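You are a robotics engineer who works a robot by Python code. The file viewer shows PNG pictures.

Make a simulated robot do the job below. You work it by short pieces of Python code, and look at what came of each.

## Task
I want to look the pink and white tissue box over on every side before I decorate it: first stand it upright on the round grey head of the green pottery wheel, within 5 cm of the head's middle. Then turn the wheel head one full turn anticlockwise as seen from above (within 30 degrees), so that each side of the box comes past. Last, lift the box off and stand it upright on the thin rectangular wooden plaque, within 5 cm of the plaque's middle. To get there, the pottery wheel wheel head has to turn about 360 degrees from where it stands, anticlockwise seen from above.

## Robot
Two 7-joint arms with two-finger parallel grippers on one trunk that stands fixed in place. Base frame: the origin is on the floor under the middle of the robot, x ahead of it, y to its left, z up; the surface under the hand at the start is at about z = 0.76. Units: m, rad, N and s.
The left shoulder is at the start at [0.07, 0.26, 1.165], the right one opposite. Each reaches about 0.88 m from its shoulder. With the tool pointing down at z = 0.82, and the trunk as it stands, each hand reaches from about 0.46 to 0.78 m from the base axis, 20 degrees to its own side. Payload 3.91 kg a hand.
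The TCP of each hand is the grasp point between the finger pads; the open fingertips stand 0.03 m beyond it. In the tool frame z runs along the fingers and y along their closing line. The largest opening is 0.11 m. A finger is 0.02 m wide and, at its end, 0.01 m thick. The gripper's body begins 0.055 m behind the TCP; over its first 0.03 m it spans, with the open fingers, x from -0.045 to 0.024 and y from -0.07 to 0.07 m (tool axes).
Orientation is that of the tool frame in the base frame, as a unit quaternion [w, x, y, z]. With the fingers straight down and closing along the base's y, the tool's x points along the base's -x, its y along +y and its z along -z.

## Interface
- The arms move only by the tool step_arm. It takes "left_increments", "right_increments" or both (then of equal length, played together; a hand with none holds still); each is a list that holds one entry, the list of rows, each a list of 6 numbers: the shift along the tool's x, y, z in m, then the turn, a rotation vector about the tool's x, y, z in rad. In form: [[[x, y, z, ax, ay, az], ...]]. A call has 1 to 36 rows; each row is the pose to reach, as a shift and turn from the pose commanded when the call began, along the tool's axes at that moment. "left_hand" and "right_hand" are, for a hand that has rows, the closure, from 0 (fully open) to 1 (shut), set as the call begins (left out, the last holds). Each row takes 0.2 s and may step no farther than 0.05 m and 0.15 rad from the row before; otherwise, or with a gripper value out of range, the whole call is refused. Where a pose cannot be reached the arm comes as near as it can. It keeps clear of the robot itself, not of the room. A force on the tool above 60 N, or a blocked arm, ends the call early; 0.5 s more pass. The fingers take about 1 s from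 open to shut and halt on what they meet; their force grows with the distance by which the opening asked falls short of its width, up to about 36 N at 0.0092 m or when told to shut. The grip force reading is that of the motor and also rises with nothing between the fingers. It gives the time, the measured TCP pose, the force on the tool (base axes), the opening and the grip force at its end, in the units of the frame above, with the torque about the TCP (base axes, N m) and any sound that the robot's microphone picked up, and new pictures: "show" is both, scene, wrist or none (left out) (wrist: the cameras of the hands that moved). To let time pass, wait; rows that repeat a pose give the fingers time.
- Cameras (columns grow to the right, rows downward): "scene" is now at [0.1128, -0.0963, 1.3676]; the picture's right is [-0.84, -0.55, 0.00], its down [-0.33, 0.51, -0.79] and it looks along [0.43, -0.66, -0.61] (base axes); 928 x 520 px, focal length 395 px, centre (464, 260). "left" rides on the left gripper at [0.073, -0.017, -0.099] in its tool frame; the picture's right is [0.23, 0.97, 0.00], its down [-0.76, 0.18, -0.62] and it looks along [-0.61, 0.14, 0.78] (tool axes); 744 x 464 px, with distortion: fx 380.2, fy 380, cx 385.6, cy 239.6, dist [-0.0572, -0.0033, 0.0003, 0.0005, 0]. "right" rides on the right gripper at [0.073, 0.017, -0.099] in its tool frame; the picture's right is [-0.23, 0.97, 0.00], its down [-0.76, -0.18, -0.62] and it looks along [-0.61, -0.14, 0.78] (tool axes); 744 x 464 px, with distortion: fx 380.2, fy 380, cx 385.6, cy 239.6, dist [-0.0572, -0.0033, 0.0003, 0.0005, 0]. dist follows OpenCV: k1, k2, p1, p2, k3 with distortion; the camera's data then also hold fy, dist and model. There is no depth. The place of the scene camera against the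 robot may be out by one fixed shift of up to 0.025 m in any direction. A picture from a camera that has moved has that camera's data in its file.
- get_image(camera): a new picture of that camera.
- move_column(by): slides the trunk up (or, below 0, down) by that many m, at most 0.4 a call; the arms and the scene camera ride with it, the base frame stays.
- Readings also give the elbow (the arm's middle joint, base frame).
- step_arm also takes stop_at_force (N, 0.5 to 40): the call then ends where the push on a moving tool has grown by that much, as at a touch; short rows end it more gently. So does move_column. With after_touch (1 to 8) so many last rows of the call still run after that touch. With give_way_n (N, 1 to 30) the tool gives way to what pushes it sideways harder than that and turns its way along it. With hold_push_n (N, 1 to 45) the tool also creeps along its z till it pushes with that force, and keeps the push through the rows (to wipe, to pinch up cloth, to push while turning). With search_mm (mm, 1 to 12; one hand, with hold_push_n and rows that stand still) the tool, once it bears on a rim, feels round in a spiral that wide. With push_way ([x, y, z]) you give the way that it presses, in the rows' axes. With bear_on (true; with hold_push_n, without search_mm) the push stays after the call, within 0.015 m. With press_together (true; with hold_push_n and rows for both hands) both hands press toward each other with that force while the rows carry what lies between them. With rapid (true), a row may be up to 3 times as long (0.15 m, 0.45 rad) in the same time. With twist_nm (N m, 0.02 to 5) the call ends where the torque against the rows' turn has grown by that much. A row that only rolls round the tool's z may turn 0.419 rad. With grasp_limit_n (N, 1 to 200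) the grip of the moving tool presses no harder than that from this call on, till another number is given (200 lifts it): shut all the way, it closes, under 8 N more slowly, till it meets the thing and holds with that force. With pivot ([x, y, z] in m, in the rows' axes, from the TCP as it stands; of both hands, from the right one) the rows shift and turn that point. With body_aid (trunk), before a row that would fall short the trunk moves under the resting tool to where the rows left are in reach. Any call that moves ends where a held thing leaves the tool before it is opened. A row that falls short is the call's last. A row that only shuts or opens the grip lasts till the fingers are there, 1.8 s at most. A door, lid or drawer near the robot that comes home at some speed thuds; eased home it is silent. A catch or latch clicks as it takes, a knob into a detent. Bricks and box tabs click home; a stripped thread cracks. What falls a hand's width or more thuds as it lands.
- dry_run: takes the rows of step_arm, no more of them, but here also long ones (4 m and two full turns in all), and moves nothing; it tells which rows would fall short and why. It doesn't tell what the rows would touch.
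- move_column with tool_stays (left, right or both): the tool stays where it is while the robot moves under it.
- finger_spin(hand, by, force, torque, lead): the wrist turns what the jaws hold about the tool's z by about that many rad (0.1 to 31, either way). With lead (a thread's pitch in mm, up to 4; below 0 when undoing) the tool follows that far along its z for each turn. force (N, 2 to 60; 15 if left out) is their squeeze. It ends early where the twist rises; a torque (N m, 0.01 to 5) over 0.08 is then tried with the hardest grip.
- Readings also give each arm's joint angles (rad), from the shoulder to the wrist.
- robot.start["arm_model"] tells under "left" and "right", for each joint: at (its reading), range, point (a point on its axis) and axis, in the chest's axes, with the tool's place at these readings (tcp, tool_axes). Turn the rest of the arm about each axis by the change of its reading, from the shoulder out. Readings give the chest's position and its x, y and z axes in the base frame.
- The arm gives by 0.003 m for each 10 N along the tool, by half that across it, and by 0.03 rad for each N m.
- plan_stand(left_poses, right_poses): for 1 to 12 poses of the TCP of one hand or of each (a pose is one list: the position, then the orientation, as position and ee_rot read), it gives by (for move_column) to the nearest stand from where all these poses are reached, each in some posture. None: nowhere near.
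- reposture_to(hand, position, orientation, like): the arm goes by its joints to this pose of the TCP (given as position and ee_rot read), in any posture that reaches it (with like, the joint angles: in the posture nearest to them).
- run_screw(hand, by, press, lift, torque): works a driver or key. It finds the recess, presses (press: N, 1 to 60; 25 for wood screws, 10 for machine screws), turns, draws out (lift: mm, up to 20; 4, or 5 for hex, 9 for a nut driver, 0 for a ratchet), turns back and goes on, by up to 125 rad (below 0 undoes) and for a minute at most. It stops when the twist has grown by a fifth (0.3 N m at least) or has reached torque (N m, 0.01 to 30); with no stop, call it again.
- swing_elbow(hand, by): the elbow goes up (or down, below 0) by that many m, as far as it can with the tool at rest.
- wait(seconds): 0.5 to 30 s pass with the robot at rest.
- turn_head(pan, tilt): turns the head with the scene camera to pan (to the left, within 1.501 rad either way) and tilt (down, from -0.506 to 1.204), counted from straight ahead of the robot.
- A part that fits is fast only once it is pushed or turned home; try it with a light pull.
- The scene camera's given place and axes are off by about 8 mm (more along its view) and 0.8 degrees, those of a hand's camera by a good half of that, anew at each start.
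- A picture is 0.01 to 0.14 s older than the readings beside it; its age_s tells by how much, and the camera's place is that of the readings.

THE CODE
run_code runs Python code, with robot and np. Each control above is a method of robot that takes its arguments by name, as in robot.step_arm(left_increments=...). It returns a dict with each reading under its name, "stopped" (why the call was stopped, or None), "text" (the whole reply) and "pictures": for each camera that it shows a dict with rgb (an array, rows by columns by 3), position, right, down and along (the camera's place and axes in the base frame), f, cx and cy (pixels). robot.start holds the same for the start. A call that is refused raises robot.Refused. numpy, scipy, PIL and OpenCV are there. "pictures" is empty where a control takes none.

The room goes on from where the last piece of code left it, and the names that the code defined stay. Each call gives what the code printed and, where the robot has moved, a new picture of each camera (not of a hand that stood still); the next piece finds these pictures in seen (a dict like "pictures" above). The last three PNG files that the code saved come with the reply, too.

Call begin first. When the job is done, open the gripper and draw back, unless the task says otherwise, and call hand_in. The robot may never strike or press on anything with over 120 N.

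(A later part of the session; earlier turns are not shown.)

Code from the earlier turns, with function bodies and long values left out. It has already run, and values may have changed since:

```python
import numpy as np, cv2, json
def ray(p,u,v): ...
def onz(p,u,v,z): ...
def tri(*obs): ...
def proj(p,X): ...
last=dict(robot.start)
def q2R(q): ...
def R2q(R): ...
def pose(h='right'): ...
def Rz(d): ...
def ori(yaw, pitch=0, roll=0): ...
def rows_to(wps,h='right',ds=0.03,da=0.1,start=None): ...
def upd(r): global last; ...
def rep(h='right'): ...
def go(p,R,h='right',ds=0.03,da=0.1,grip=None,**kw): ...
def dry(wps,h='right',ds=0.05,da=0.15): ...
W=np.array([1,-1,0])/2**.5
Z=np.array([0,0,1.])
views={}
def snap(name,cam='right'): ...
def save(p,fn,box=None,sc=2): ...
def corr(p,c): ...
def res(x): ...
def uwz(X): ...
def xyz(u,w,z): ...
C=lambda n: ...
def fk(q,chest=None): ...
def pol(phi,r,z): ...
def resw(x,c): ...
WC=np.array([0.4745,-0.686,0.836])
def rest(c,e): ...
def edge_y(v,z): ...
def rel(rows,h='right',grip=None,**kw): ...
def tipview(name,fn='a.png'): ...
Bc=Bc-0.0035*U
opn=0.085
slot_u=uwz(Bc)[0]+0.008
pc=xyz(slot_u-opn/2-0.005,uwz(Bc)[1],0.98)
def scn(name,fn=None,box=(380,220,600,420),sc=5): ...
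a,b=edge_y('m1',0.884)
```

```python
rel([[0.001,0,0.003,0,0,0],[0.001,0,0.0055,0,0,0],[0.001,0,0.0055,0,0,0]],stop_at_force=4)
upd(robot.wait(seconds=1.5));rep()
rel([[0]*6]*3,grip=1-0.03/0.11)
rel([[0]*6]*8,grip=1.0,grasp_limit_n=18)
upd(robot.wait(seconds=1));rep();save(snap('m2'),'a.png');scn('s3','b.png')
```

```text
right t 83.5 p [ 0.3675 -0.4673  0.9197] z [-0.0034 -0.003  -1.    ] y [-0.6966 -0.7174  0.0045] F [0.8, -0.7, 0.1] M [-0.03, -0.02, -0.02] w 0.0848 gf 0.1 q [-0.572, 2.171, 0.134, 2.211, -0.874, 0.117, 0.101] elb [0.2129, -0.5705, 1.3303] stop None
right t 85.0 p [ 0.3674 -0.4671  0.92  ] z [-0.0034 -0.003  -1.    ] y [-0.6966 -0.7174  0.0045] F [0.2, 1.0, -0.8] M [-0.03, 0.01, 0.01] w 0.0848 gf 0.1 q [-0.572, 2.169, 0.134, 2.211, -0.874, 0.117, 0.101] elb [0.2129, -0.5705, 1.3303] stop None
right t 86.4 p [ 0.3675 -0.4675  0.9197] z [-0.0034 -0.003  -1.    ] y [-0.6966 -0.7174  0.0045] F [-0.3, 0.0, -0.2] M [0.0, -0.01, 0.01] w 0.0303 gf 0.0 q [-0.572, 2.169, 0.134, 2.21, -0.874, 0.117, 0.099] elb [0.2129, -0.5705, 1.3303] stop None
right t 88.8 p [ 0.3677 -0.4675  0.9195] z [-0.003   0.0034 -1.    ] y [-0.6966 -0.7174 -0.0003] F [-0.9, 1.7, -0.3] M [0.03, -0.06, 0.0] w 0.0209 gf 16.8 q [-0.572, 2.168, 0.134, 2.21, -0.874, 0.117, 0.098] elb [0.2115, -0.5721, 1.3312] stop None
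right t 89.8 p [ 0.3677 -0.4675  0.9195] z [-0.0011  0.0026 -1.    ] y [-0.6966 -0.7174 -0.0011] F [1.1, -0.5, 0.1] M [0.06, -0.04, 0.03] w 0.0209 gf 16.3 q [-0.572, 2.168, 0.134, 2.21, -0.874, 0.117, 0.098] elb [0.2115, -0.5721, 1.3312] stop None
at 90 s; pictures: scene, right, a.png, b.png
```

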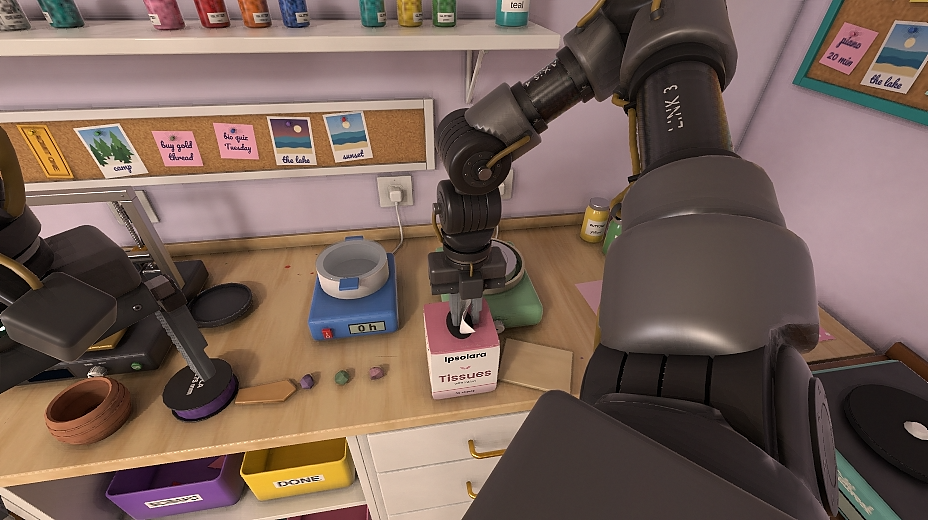

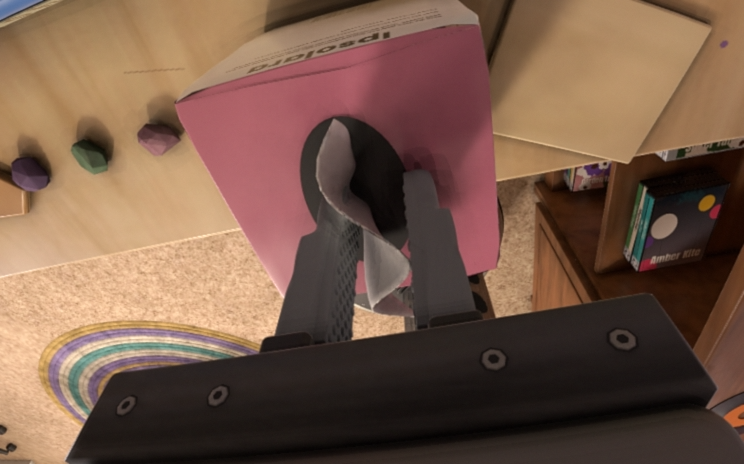

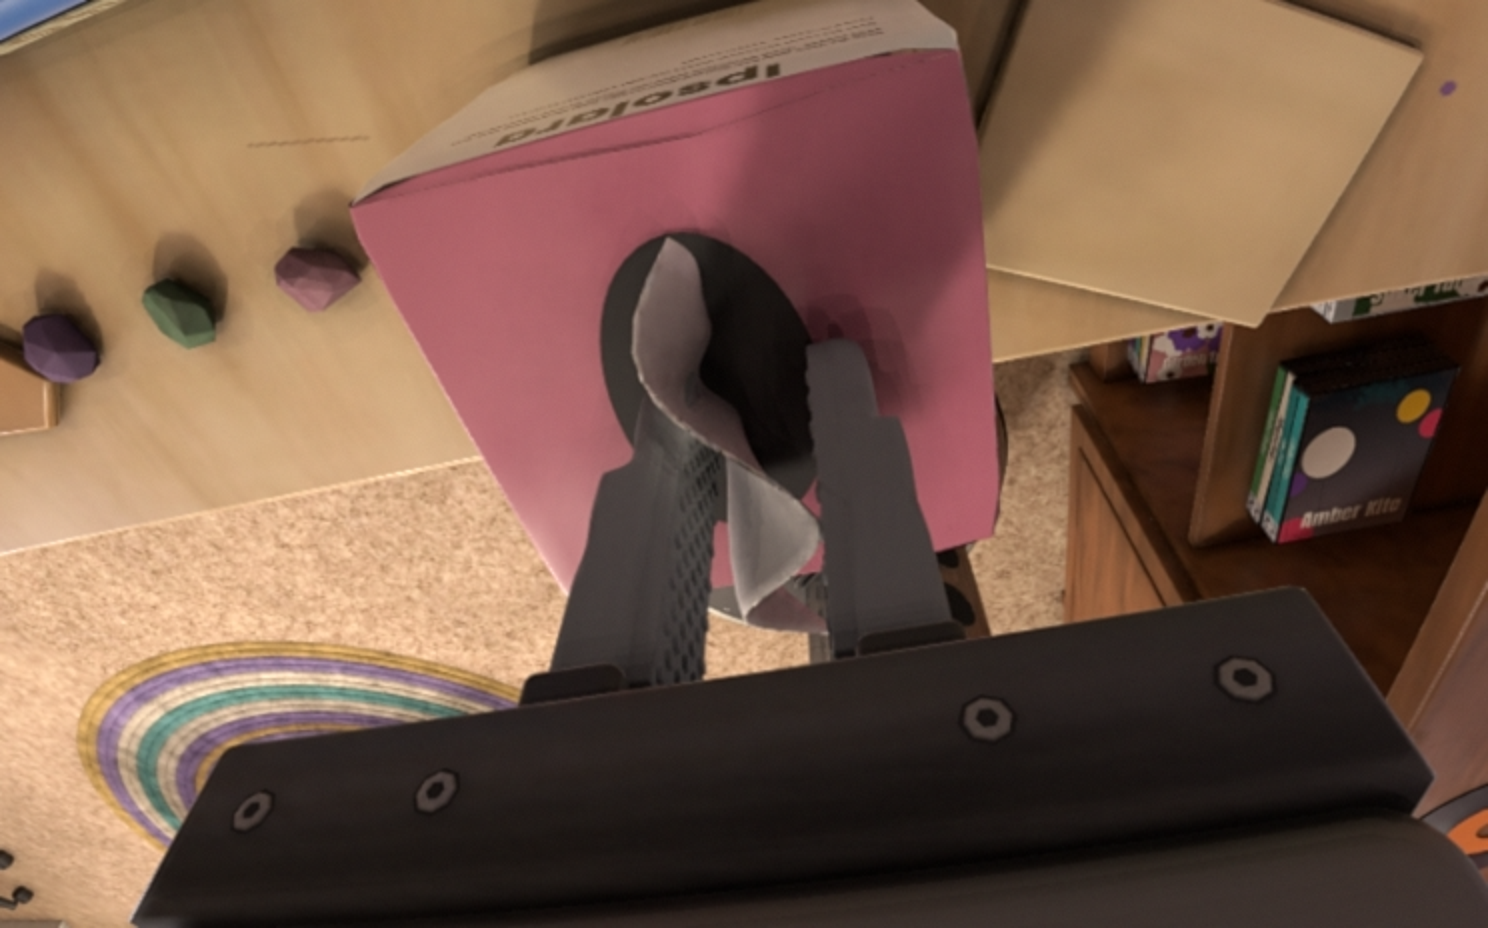

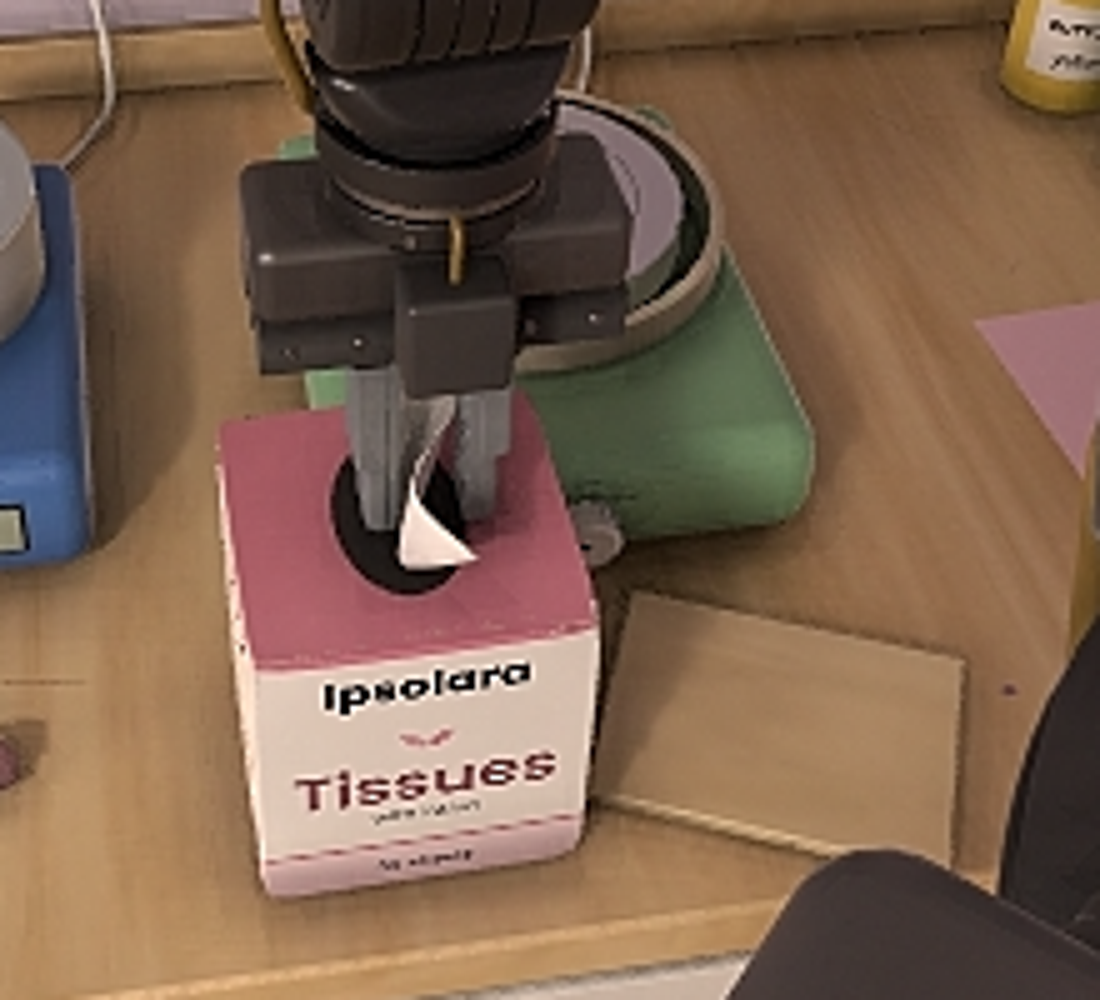

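```python
rel([[0,0,-z,0,0,0] for z in (0.002,0.004,0.007,0.010,0.012,0.012)])
upd(robot.wait(seconds=0.5));rep();snap('m3')
upd(robot.wait(seconds=3));rep();save(snap('m4'),'a.png');scn('s4','b.png')
def boxflow(a,b):
    A=cv2.cvtColor(views[a]['rgb'],cv2.COLOR_RGB2GRAY);B=cv2.cvtColor(views[b]['rgb'],cv2.COLOR_RGB2GRAY)
    pts=np.float32([[180,102],[335,120],[320,52],[380,36],[476,27],[375,300]])[:,None]
    q,st,_=cv2.calcOpticalFlowPyrLK(A,B,pts,None,winSize=(17,17));print(a,b,(q-pts)[:,0].round(1).tolist())
boxflow('m2','m3');boxflow('m3','m4')
```

```text
right t 91.1 p [ 0.3673 -0.4672  0.9306] z [-0.0019  0.0008 -1.    ] y [-0.6966 -0.7174  0.0008] F [-0.1, 0.0, -1.3] M [0.0, 0.03, 0.03] w 0.0209 gf 16.5 q [-0.531, 2.175, 0.127, 2.217, -0.892, 0.147, 0.103] elb [0.2057, -0.5671, 1.3366] stop None
right t 91.6 p [ 0.3673 -0.4673  0.9304] z [-0.0063  0.0004 -1.    ] y [-0.6985 -0.7156  0.0041] F [0.8, 0.6, -1.1] M [0.01, 0.03, -0.01] w 0.0209 gf 16.7 q [-0.532, 2.175, 0.129, 2.217, -0.892, 0.147, 0.103] elb [0.2057, -0.5671, 1.3366] stop None
right t 94.6 p [ 0.3673 -0.4673  0.9303] z [-0.0063  0.0004 -1.    ] y [-0.6985 -0.7156  0.0041] F [0.1, -0.1, -1.1] M [0.0, 0.04, 0.01] w 0.0209 gf 16.3 q [-0.532, 2.175, 0.129, 2.217, -0.892, 0.147, 0.103] elb [0.2057, -0.5671, 1.3366] stop None
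m2 m3 [[1.0, -0.5], [-0.0, -0.0], [41.5, -10.5], [0.10000000149011612, -0.0], [0.30000001192092896, 0.30000001192092896], [0.10000000149011612, -0.5]]
m3 m4 [[0.20000000298023224, -0.10000000149011612], [-0.0, 0.0], [0.10000000149011612, -0.0], [0.10000000149011612, -0.0], [0.10000000149011612, -0.10000000149011612], [0.0, -0.0]]
at 95 s; pictures: scene, right, a.png, b.png
```

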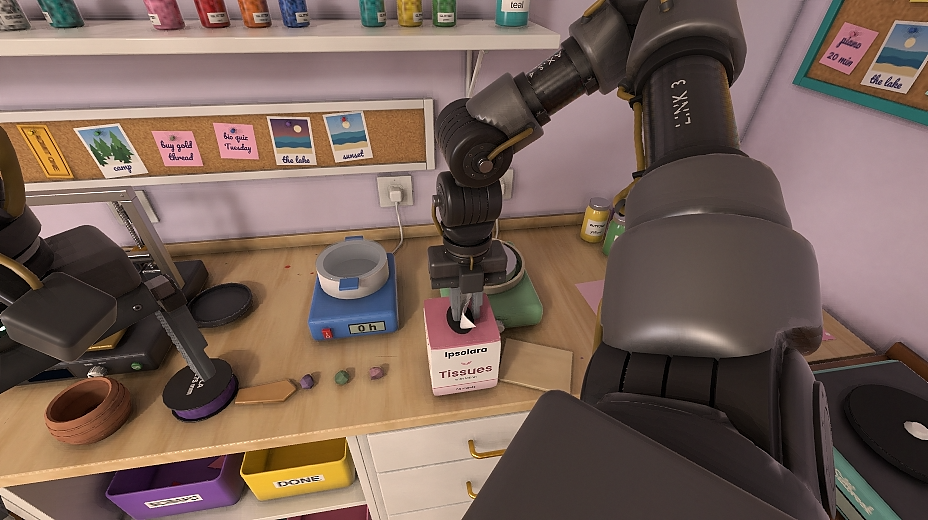

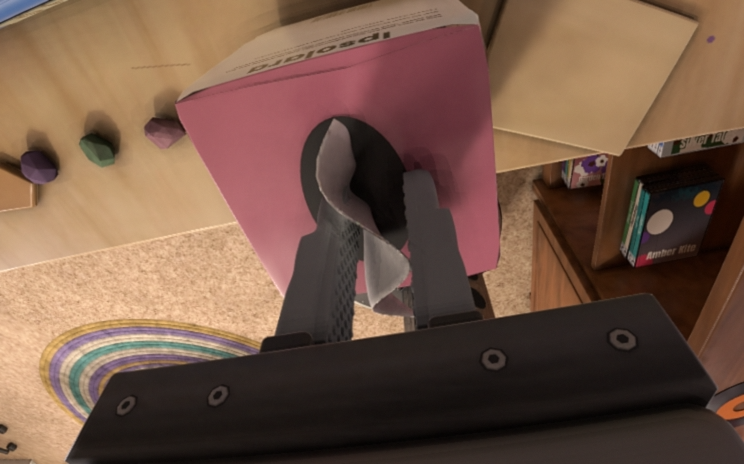

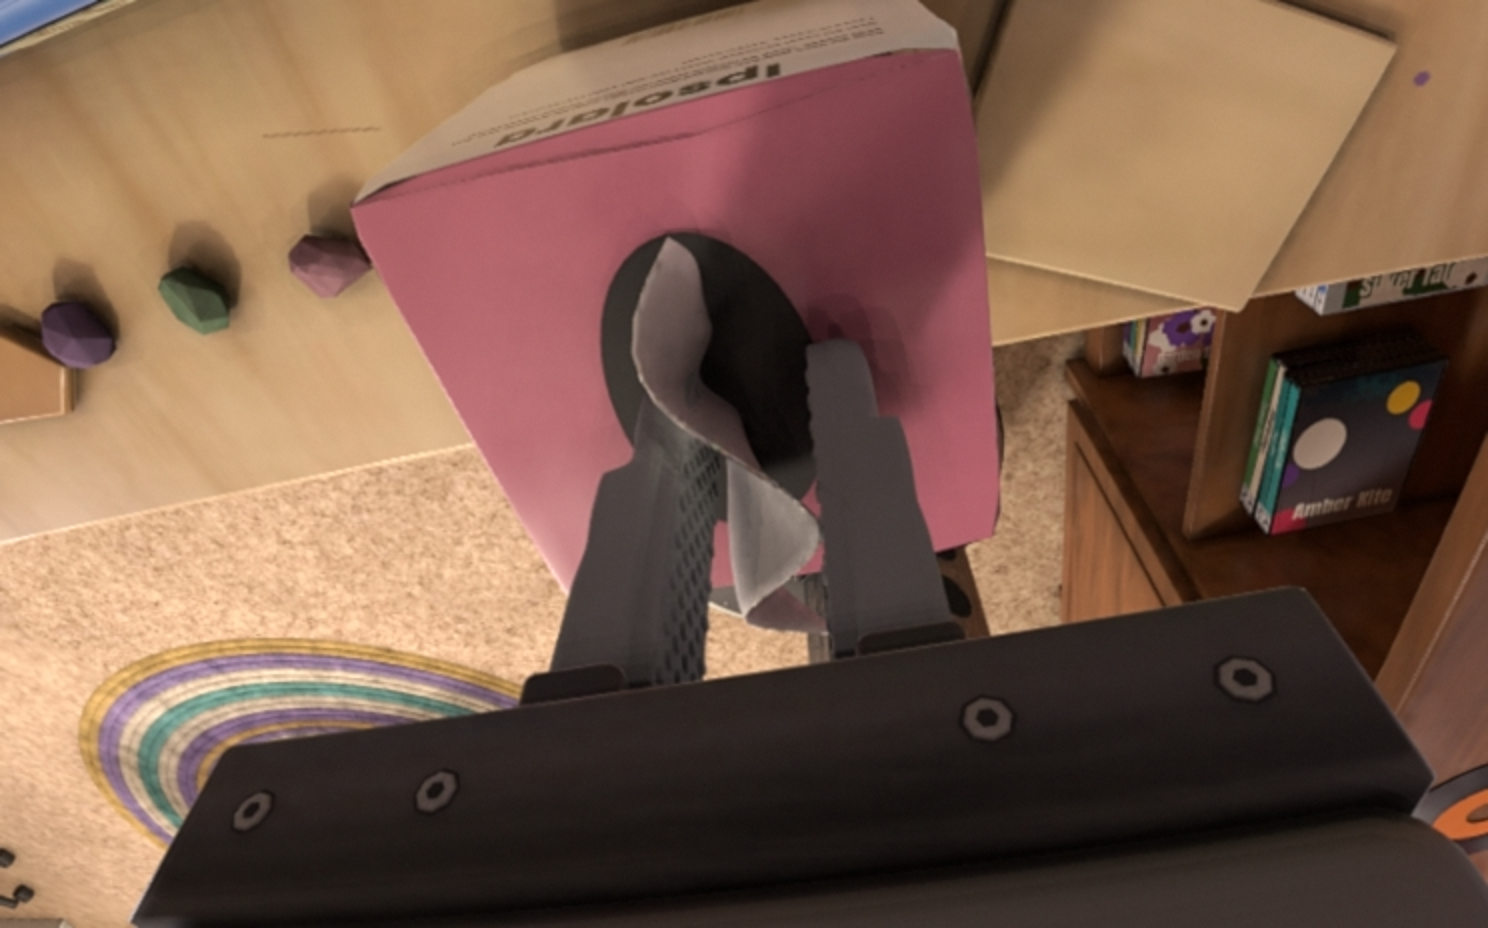

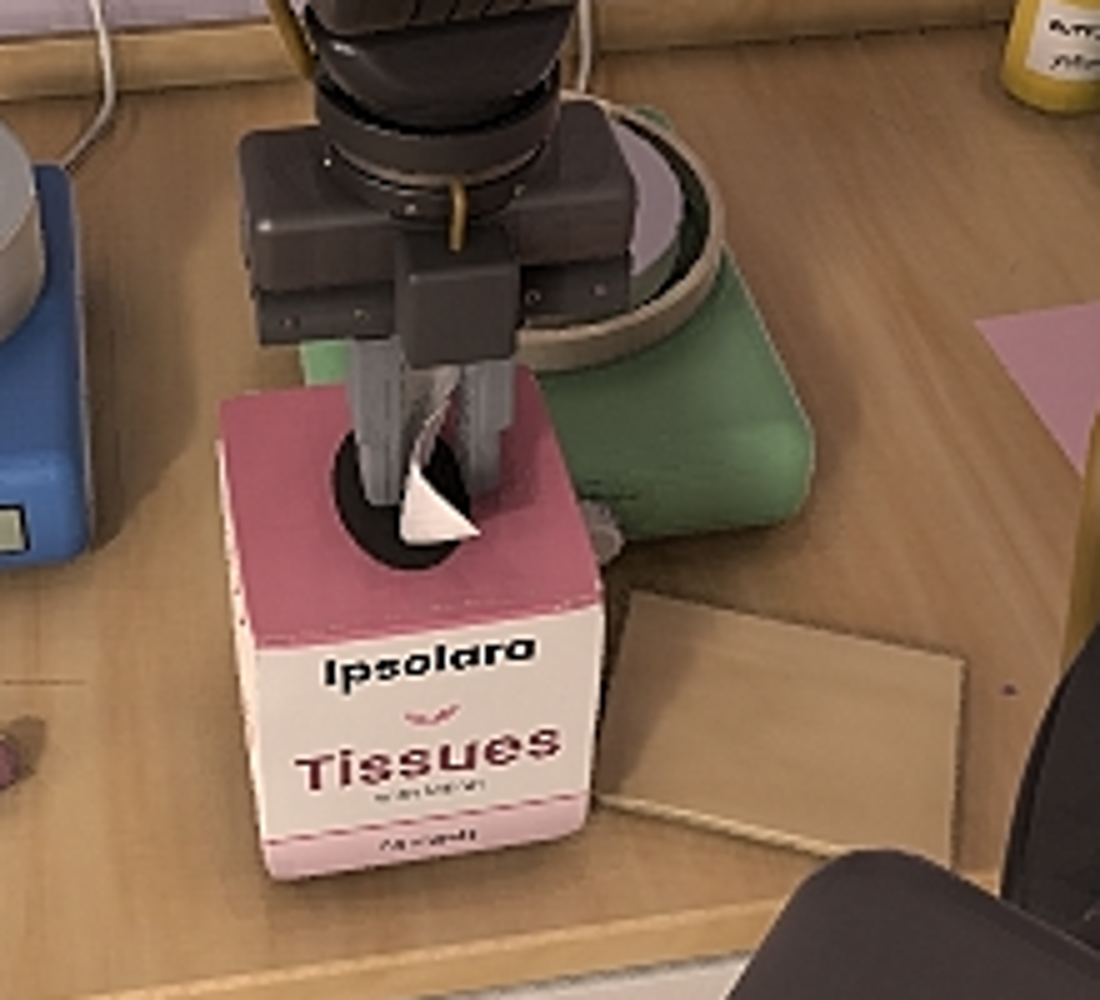

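```python
def top_fit(v,uvs,z):
    X=np.array([onz(C(v),u/2-.25,w/2-.25,z) for u,w in uvs]);return X
X=top_fit('m2',[(352,207),(958,50),(993,537)],0.8835);t,R=views['m2']['tcp']
print((X-t)@R); off=((X[0]+X[2])/2-t)@R;print('off',off)
Xr=top_fit('g2',[(408,180),(998,40),(1013,515),(608,580)],0.8835);print((Xr[0]+Xr[2])/2,Xr.mean(0))
p=pose()[0];Rg=ori(135.6)
go([p[0],p[1],1.02],Rg,ds=0.012)
tgt=WC-Rg@np.array([off[0],off[1],0]);tgt[2]=1.018;print(tgt,uwz(tgt))
dry([(tgt,Rg),(tgt-0.03*Z,Rg)])
go(tgt-0.06*W,Rg,ds=0.012,stop_at_force=8)
upd(robot.wait(seconds=0.5));snap('m5');boxflow('m4','m5')
print(np.array([uwz(x) for x in fk(last['right_joint angles'])[2]]))
```

```text
[[ 0.0548 -0.0628  0.0359]
 [ 0.0544  0.0455  0.0358]
 [-0.0545  0.045   0.0361]]
off [ 0.0001 -0.0089  0.036 ]
[ 0.381  -0.4519  0.8835] [ 0.3808 -0.452   0.8835]
right t 96.7 p [ 0.3656 -0.4671  1.0211] z [ 0.0015  0.0037 -1.    ] y [-0.6971 -0.7169 -0.0037] F [-0.5, -0.4, -2.1] M [0.0, -0.05, -0.05] w 0.0209 gf 16.2 q [-0.26, 2.239, 0.11, 2.218, -0.998, 0.386, 0.091] elb [0.1611, -0.5571, 1.3861] stop None
[ 0.4682 -0.6923  1.018 ] [-0.1585  0.8206  1.018 ]
every row is in reach
right t 104.8 p [ 0.4257 -0.651   1.0179] z [ 0.0074 -0.003  -1.    ] y [-0.703  -0.7112 -0.003 ] F [0.6, -0.1, -1.3] M [0.0, -0.01, 0.01] w 0.0208 gf 16.5 q [-0.459, 2.232, -0.07, 1.504, -0.97, 0.618, -0.518] elb [0.2012, -0.5573, 1.3584] stop None
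m4 m5 [[-75.4000015258789, -138.6999969482422], [-0.10000000149011612, -0.30000001192092896], [-358.20001220703125, 64.69999694824219], [-128.8000030517578, 42.5], [14.600000381469727, -14.5], [-11.800000190734863, 17.200000762939453]]
[[-0.0831  0.1825  1.1658]
 [-0.1343  0.2337  1.1658]
 [-0.1757  0.3189  1.2283]
 [-0.2543  0.5379  1.3588]
 [-0.1373  0.7209  1.2713]
 [-0.1592  0.7604  1.2083]
 [-0.159   0.7606  1.1533]]
at 105 s; pictures: scene, right
```

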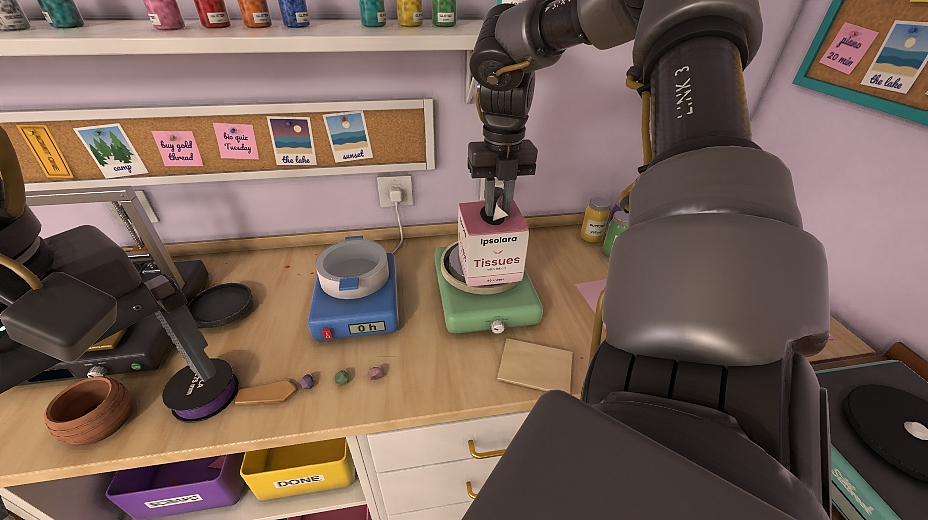

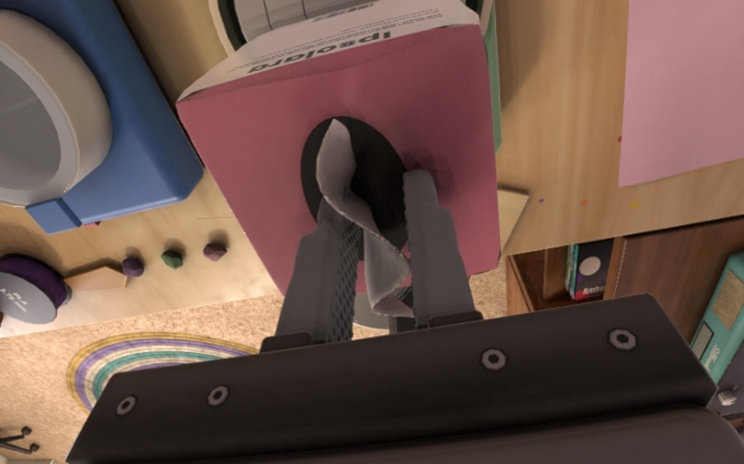

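```python
t2=tgt.copy();t2[2]=1.008
go(t2,Rg,ds=0.008,stop_at_force=6)
upd(robot.wait(seconds=0.5));rep();print(pose()[0]-t2)
print(np.array([uwz(x) for x in fk(last['right_joint angles'])[2]]))
scn('s5','a.png',(380,0,620,340),4)
```

```text
right t 108.2 p [ 0.4695 -0.6895  1.0083] z [-0.0026 -0.0011 -1.    ] y [-0.6971 -0.7169  0.0026] F [0.1, 0.0, -1.6] M [-0.01, 0.0, -0.01] w 0.0208 gf 15.6 q [-0.723, 2.299, -0.04, 1.185, -0.88, 0.801, -0.609] elb [0.2606, -0.5411, 1.3361] stop None
right t 108.8 p [ 0.4696 -0.69    1.0082] z [-0.0026 -0.0011 -1.    ] y [-0.6971 -0.7169  0.0026] F [0.8, -0.7, -0.7] M [-0.02, 0.0, 0.0] w 0.0208 gf 16.0 q [-0.724, 2.299, -0.04, 1.183, -0.88, 0.803, -0.609] elb [0.2584, -0.5462, 1.3315] stop None
[0.0014 0.0023 0.0002]
[[-0.0831  0.1825  1.1658]
 [-0.1343  0.2337  1.1658]
 [-0.1588  0.3289  1.2225]
 [-0.2006  0.5679  1.3335]
 [-0.1249  0.7741  1.2525]
 [-0.1565  0.8203  1.1988]
 [-0.1567  0.8202  1.1438]]
at 109 s; pictures: scene, right, a.png
```

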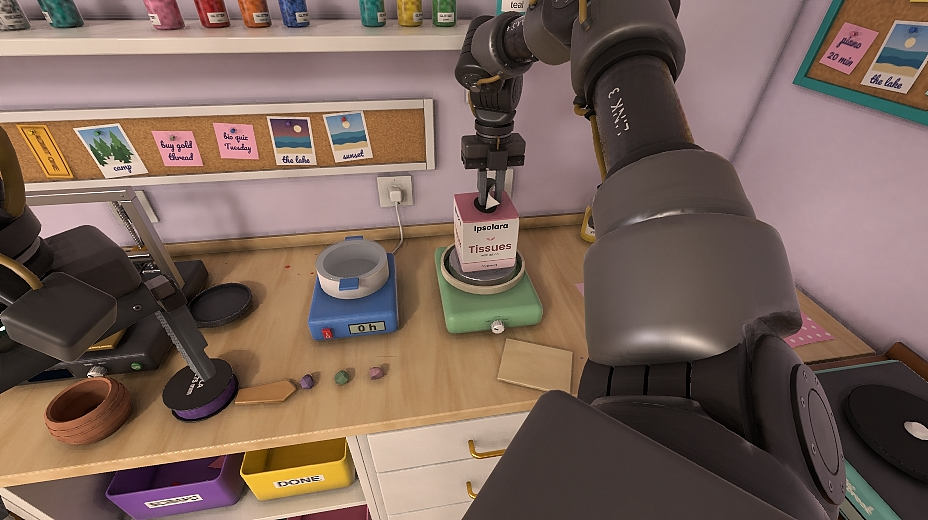

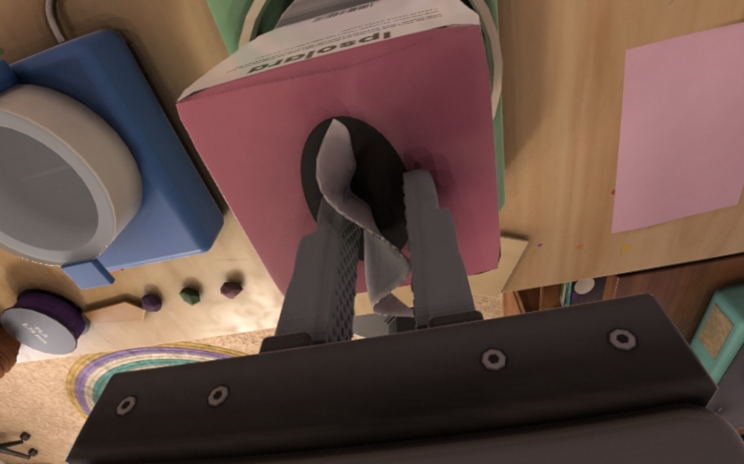

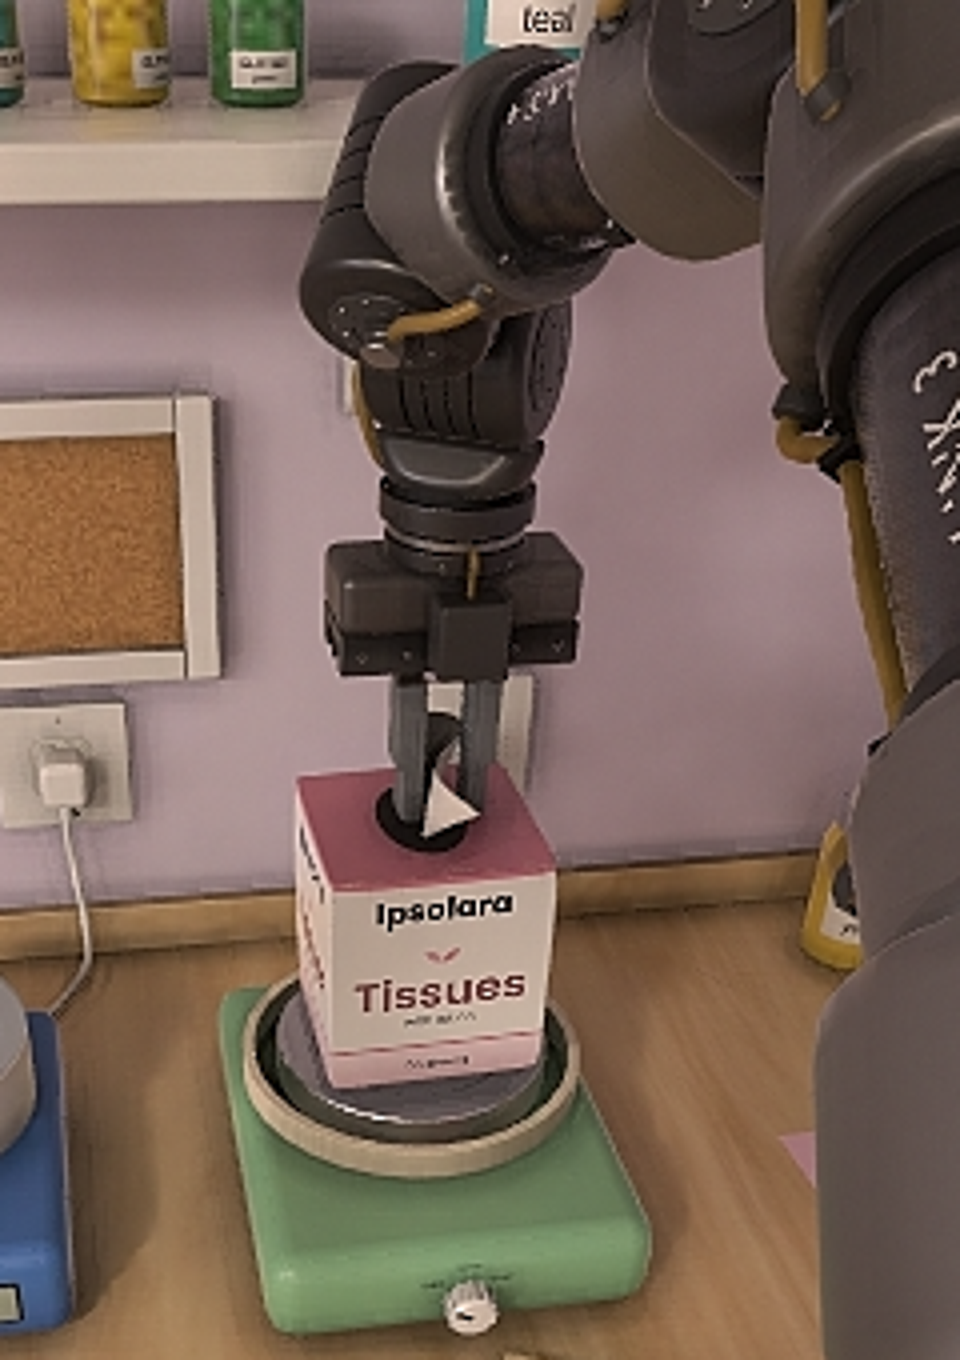

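```python
rel([[0,0.0015,0.002,0,0,0]]+[[0,0.0015,z,0,0,0] for z in np.arange(0.004,0.0201,0.001)],stop_at_force=3)
upd(robot.wait(seconds=1));rep();print(pose()[0]-t2)
scn('s6','a.png',(420,140,560,340),6);snap('m6')
```

```text
right t 111.5 p [ 0.4674 -0.6929  0.9977] z [-0.0026 -0.0011 -1.    ] y [-0.6971 -0.7169  0.0026] F [0.5, 0.2, -0.8] M [-0.01, -0.01, -0.03] w 0.0208 gf 15.6 q [-0.738, 2.286, -0.033, 1.19, -0.866, 0.784, -0.602] elb [0.2565, -0.5481, 1.3277] stop stopped in row 11 (right hand): the force on the tool changed by as much as was asked; the commanded pose now lies on the row's line, as far along as the tool got
right t 112.5 p [ 0.4675 -0.693   0.9978] z [-0.0026 -0.0011 -1.    ] y [-0.6971 -0.7169  0.0026] F [0.5, -0.1, -1.0] M [-0.01, 0.03, -0.01] w 0.0208 gf 16.2 q [-0.738, 2.286, -0.033, 1.19, -0.866, 0.784, -0.602] elb [0.2565, -0.5481, 1.3277] stop None
[-0.0007 -0.0007 -0.0102]
at 113 s; pictures: scene, right, a.png
```

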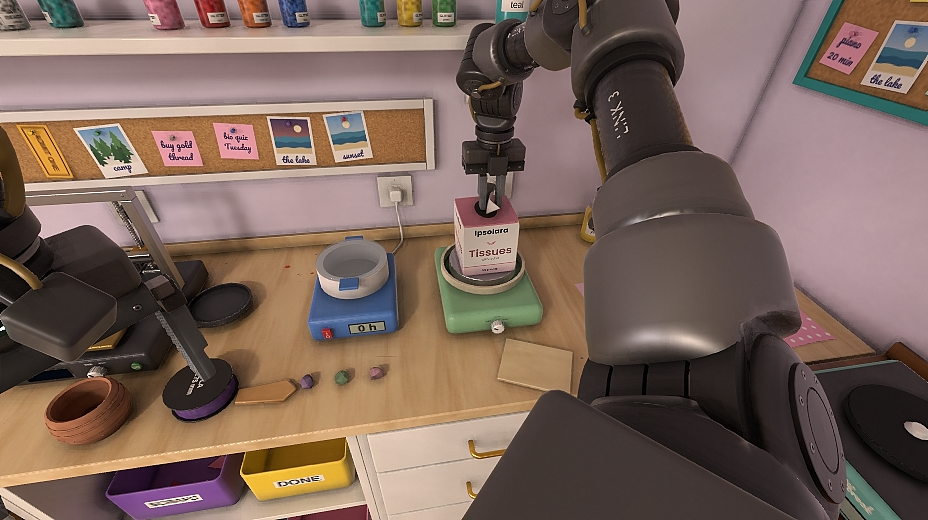

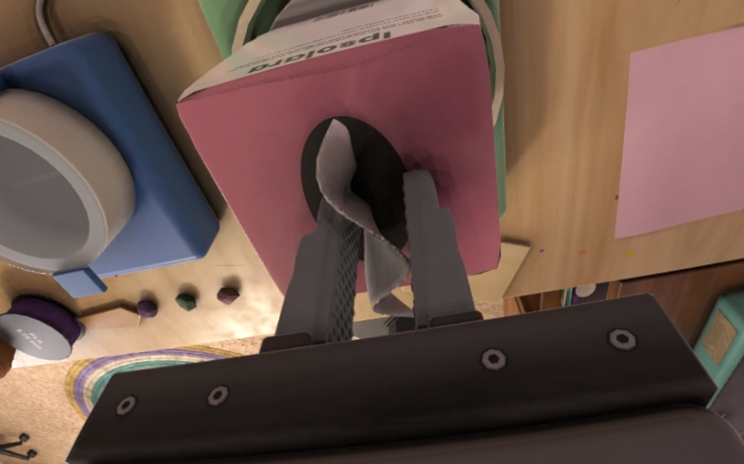

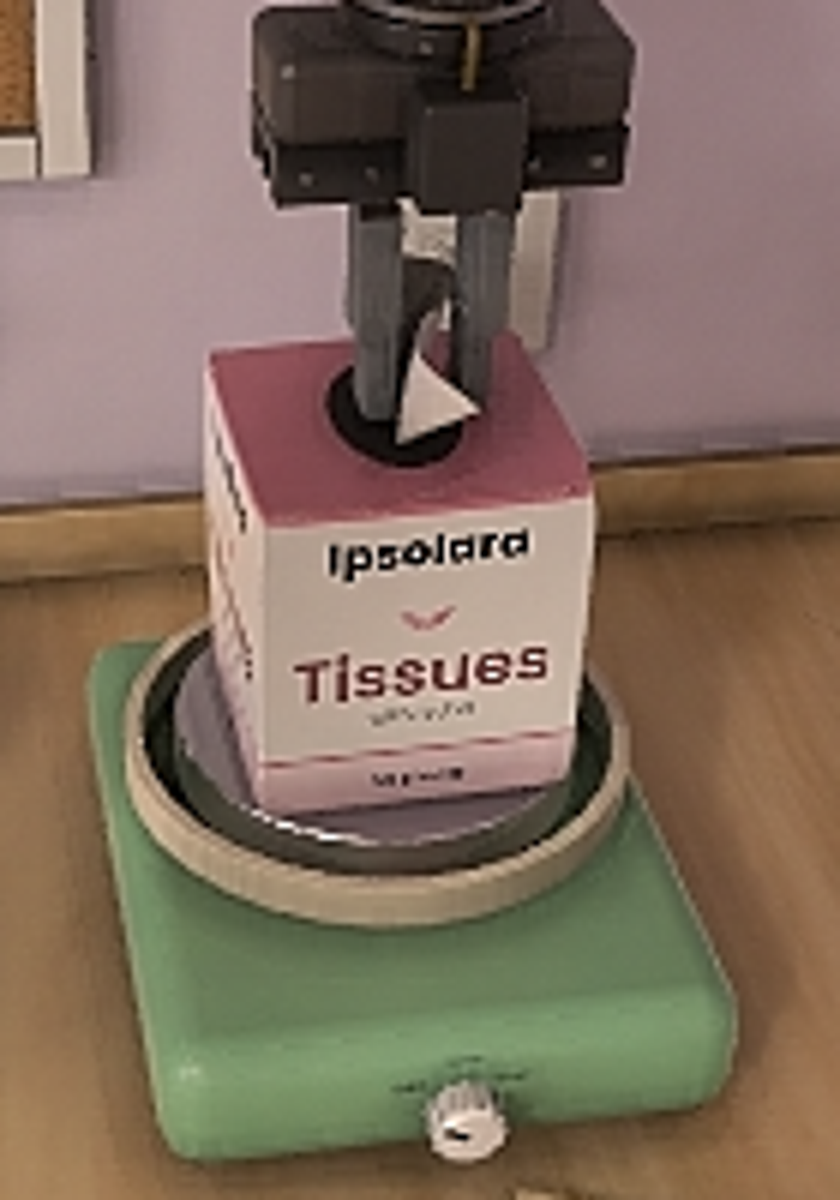

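```python
rel([[0,0,0.0008,0,0,0],[0,0,0.0015,0,0,0],[0,0,0.0015,0,0,0]])
upd(robot.wait(seconds=1));rep()
```

```text
right t 113.2 p [ 0.4671 -0.6926  0.9973] z [ 0.0019 -0.0008 -1.    ] y [-0.6985 -0.7156 -0.0008] F [0.4, -1.3, 2.2] M [0.09, -0.06, 0.0] w 0.0208 gf 15.9 q [-0.737, 2.283, -0.031, 1.192, -0.864, 0.782, -0.6] elb [0.2565, -0.5481, 1.3277] stop None
right t 114.2 p [ 0.4673 -0.6926  0.9973] z [ 0. -0. -1.] y [-0.6985 -0.7156  0.    ] F [-0.1, -1.6, 1.9] M [0.09, -0.01, 0.0] w 0.0208 gf 16.5 q [-0.737, 2.283, -0.031, 1.19, -0.864, 0.784, -0.6] elb [0.2565, -0.5481, 1.3277] stop None
at 114 s; pictures: scene
```

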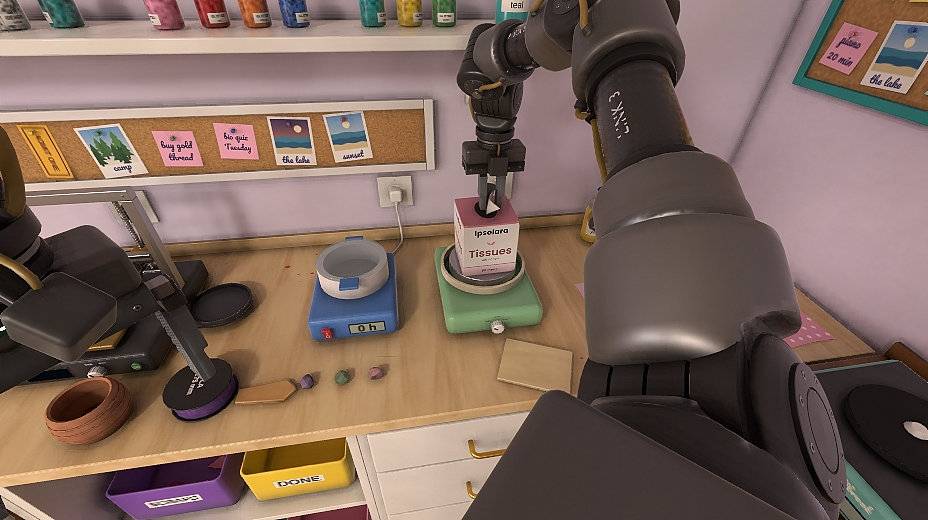

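```python
rel([[0]*6]*4,grip=1-0.035/0.11)
rel([[0]*6]*4,grip=1-0.08/0.11)
upd(robot.wait(seconds=1));snap('n0')
pPlace=pose()[0].copy()
go(pPlace+0.008*Z,Rg,ds=0.005)
upd(robot.wait(seconds=0.5));save(snap('n1'),'a.png')
go(pPlace+0.012*Z-0.15*W,Rg,ds=0.015)
upd(robot.wait(seconds=2));scn('s7','b.png',(420,140,560,340),6)
```

```text
right t 115.8 p [ 0.4676 -0.6922  0.9968] z [-0.0026 -0.0011 -1.    ] y [-0.6971 -0.7169  0.0026] F [0.1, 0.2, -0.1] M [0.03, -0.01, 0.0] w 0.0345 gf 0.0 q [-0.74, 2.286, -0.033, 1.189, -0.864, 0.785, -0.602] elb [0.2603, -0.5487, 1.3272] stop None
right t 117.4 p [ 0.4673 -0.6921  0.9971] z [-0.0026 -0.0011 -1.    ] y [-0.6971 -0.7169  0.0026] F [0.4, 0.2, 0.9] M [0.01, -0.03, 0.06] w 0.0796 gf 0.1 q [-0.738, 2.286, -0.033, 1.189, -0.864, 0.785, -0.602] elb [0.2614, -0.5479, 1.3288] stop None
right t 119.2 p [ 0.4681 -0.6916  1.0033] z [-0.0018  0.0008 -1.    ] y [-0.703  -0.7112  0.0008] F [-1.2, 0.3, 0.7] M [-0.03, -0.02, 0.01] w 0.0796 gf 0.1 q [-0.731, 2.293, -0.037, 1.185, -0.873, 0.796, -0.597] elb [0.2634, -0.5468, 1.3313] stop None
right t 122.3 p [ 0.3606 -0.5846  1.01  ] z [ 0.0011 -0.0026 -1.    ] y [-0.6985 -0.7156  0.0011] F [0.4, 0.9, 0.0] M [0.02, 0.02, 0.04] w 0.0796 gf 0.1 q [-0.154, 2.161, -0.166, 1.927, -1.042, 0.426, -0.33] elb [0.1335, -0.5787, 1.3655] stop None
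at 124 s; pictures: scene, right, a.png, b.png
```

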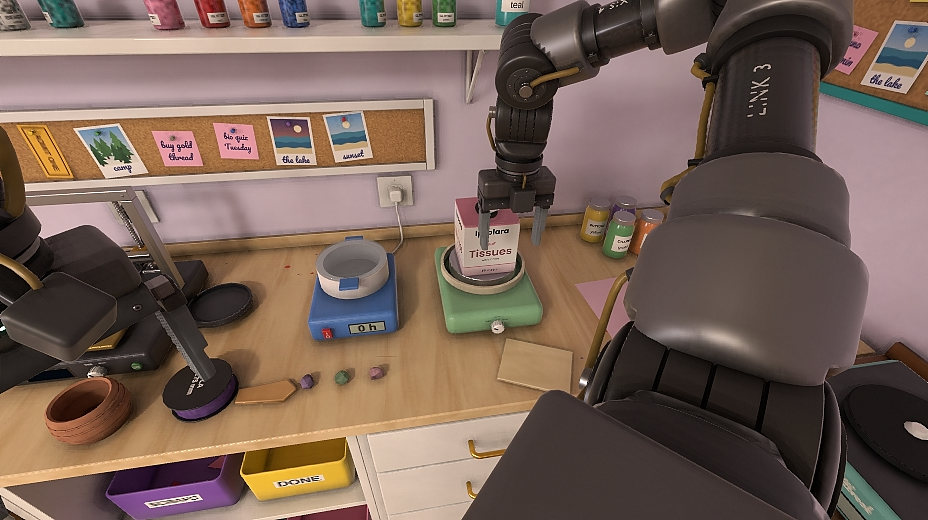

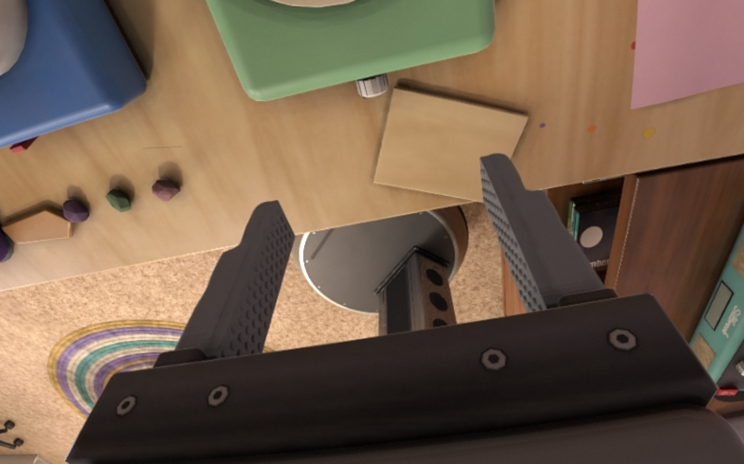

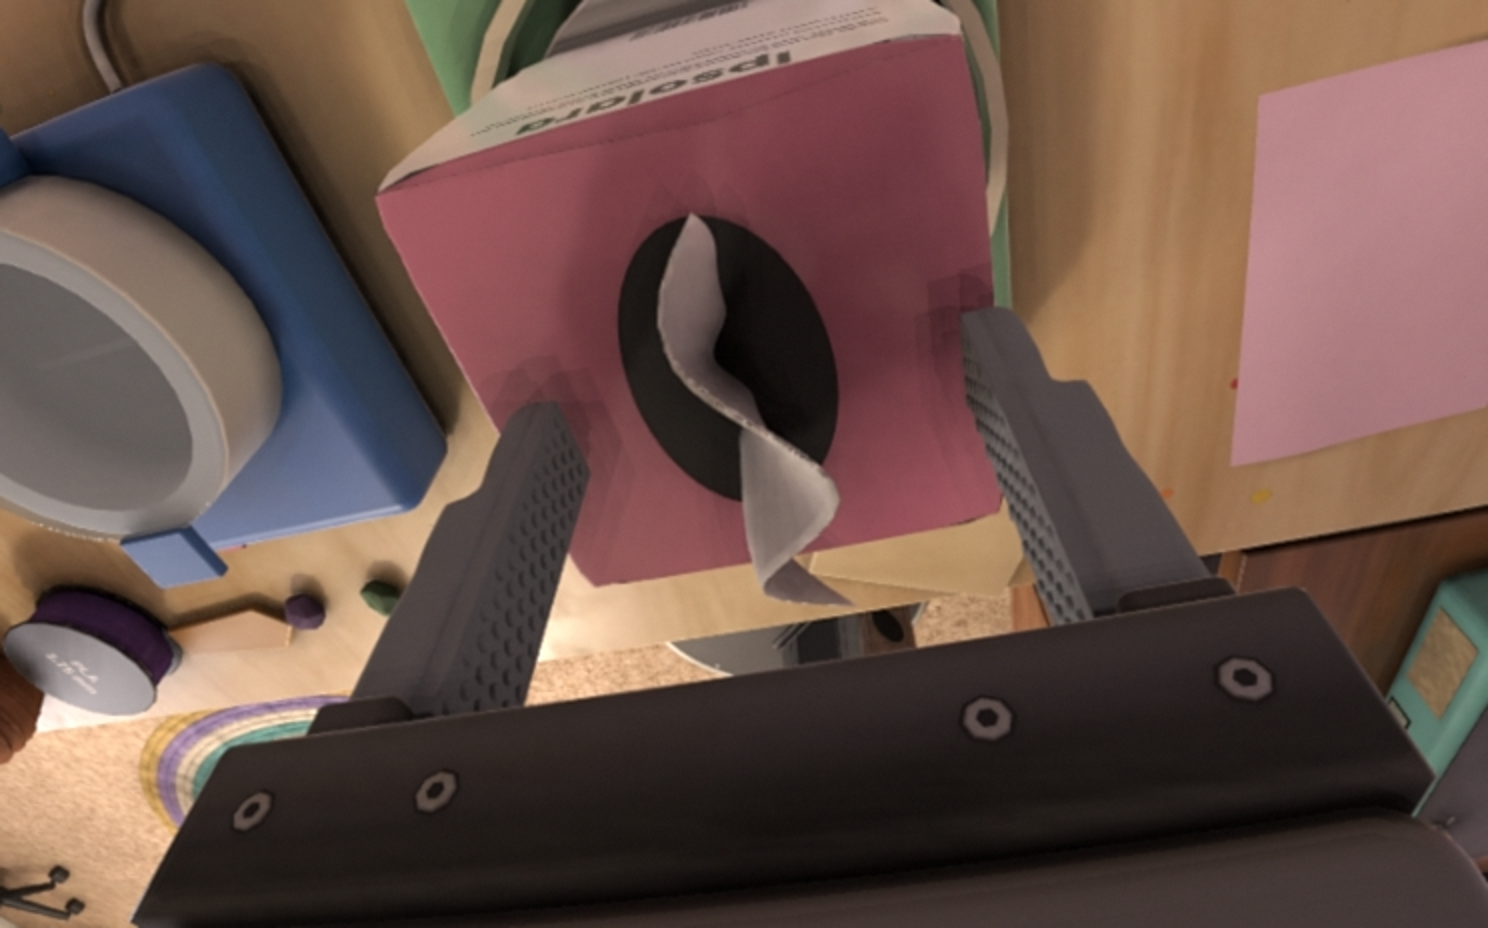

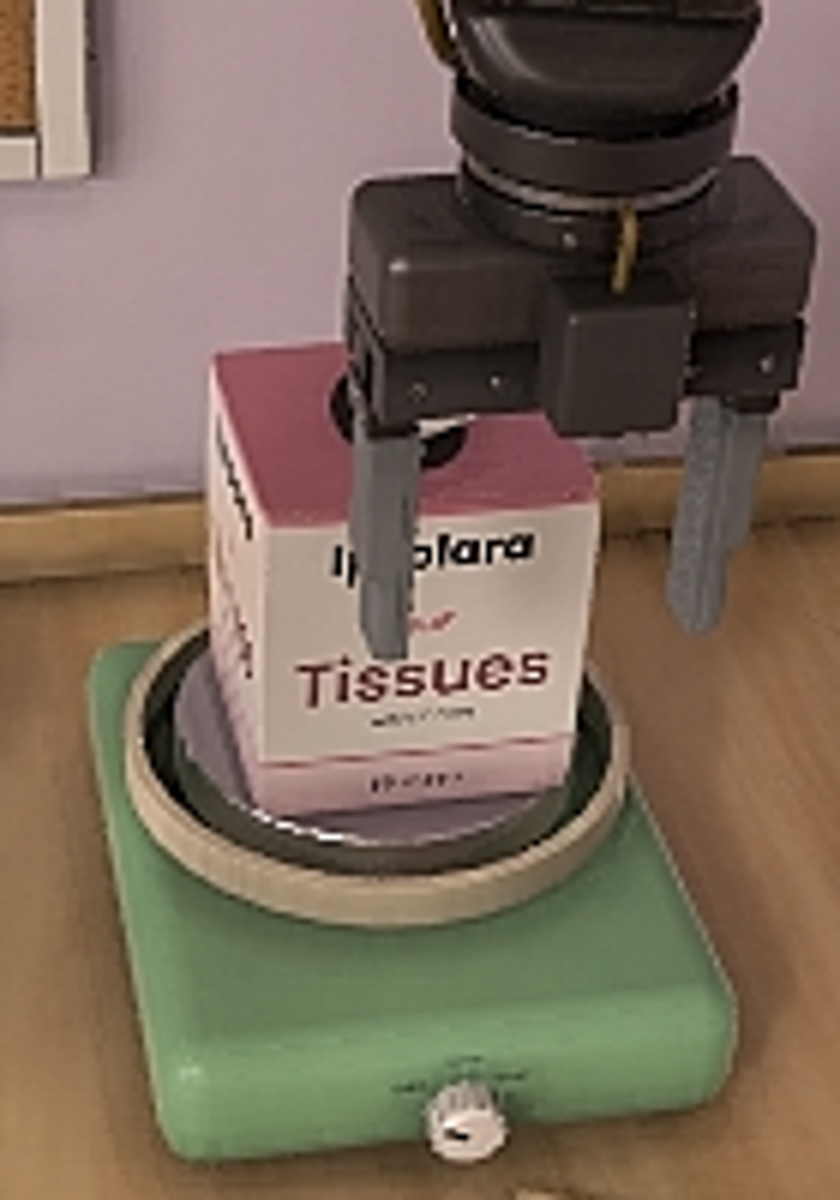

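```python
X=top_fit('n1',[(377,197),(962,36),(999,514),(596,586)],0.9595);print(X,X.mean(0)-WC,np.degrees(np.arctan2(*(X[3]+X[2]-X[0]-X[1])[1::-1])))
PIT=45
def tip_pose(phi,back=0.0,r=0.075,d=0.0035):
    R=ori(phi-180,PIT);c=pol(phi,r,0.836)
    return c-R@np.array([d,0,0.03+back]),R
go(xyz(-0.17,0.62,1.02),ori(45,0),grip=1.0)
go(pol(170,0.19,0.98),ori(0,25))
dry([tip_pose(135.6,0.06),tip_pose(135.6,0)]+[tip_pose(a,0) for a in np.linspace(135.6,225.6,7)]+[tip_pose(225.6,0.05)])
go(*tip_pose(135.6,0.06));upd(robot.wait(seconds=0.5))
save(snap('t0'),'a.png')
print(np.array([uwz(x) for x in fk(last['right_joint angles'])[2]]))
```

```text
[[ 0.5498 -0.6841  0.9595]
 [ 0.4727 -0.7639  0.9595]
 [ 0.3933 -0.6862  0.9595]
 [ 0.4699 -0.608   0.9595]] [-0.0031  0.0004  0.1235] 136.019109406472
right t 128.0 p [ 0.3176 -0.5608  1.021 ] z [-0.0023  0.0055 -1.    ] y [-0.7011  0.713   0.0055] F [0.2, -0.4, 0.0] M [0.02, 0.05, -0.01] w 0.0001 gf 10.3 q [0.07, 2.107, -0.22, 2.1, -1.171, 0.396, 1.323] elb [0.0875, -0.5879, 1.3539] stop None
right t 130.3 p [ 0.287  -0.652   0.9789] z [ 0.4255 -0.0026 -0.905 ] y [-0.005   1.     -0.0052] F [0.0, 0.3, -0.5] M [0.01, -0.01, 0.0] w 0.0001 gf 10.2 q [0.815, 2.114, -1.121, 2.028, -0.761, 0.185, 1.7] elb [-0.046, -0.5988, 1.2917] stop None
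every row is in reach
right t 132.6 p [ 0.3773 -0.5918  0.9026] z [ 0.5047 -0.4914 -0.7098] y [0.6987 0.7154 0.0016] F [-0.1, 0.1, -0.1] M [0.0, 0.02, -0.01] w 0.0001 gf 10.0 q [0.738, 1.607, -0.998, 2.302, -1.225, -0.927, 2.958] elb [0.09, -0.6414, 1.1658] stop None
[[-0.0842  0.1832  1.1648]
 [-0.1354  0.2344  1.1648]
 [-0.2176  0.3126  1.1679]
 [-0.3889  0.5171  1.1671]
 [-0.1654  0.5624  1.1139]
 [-0.1542  0.5519  1.0379]
 [-0.1537  0.5907  0.9988]]
at 133 s; pictures: scene, right, a.png
```

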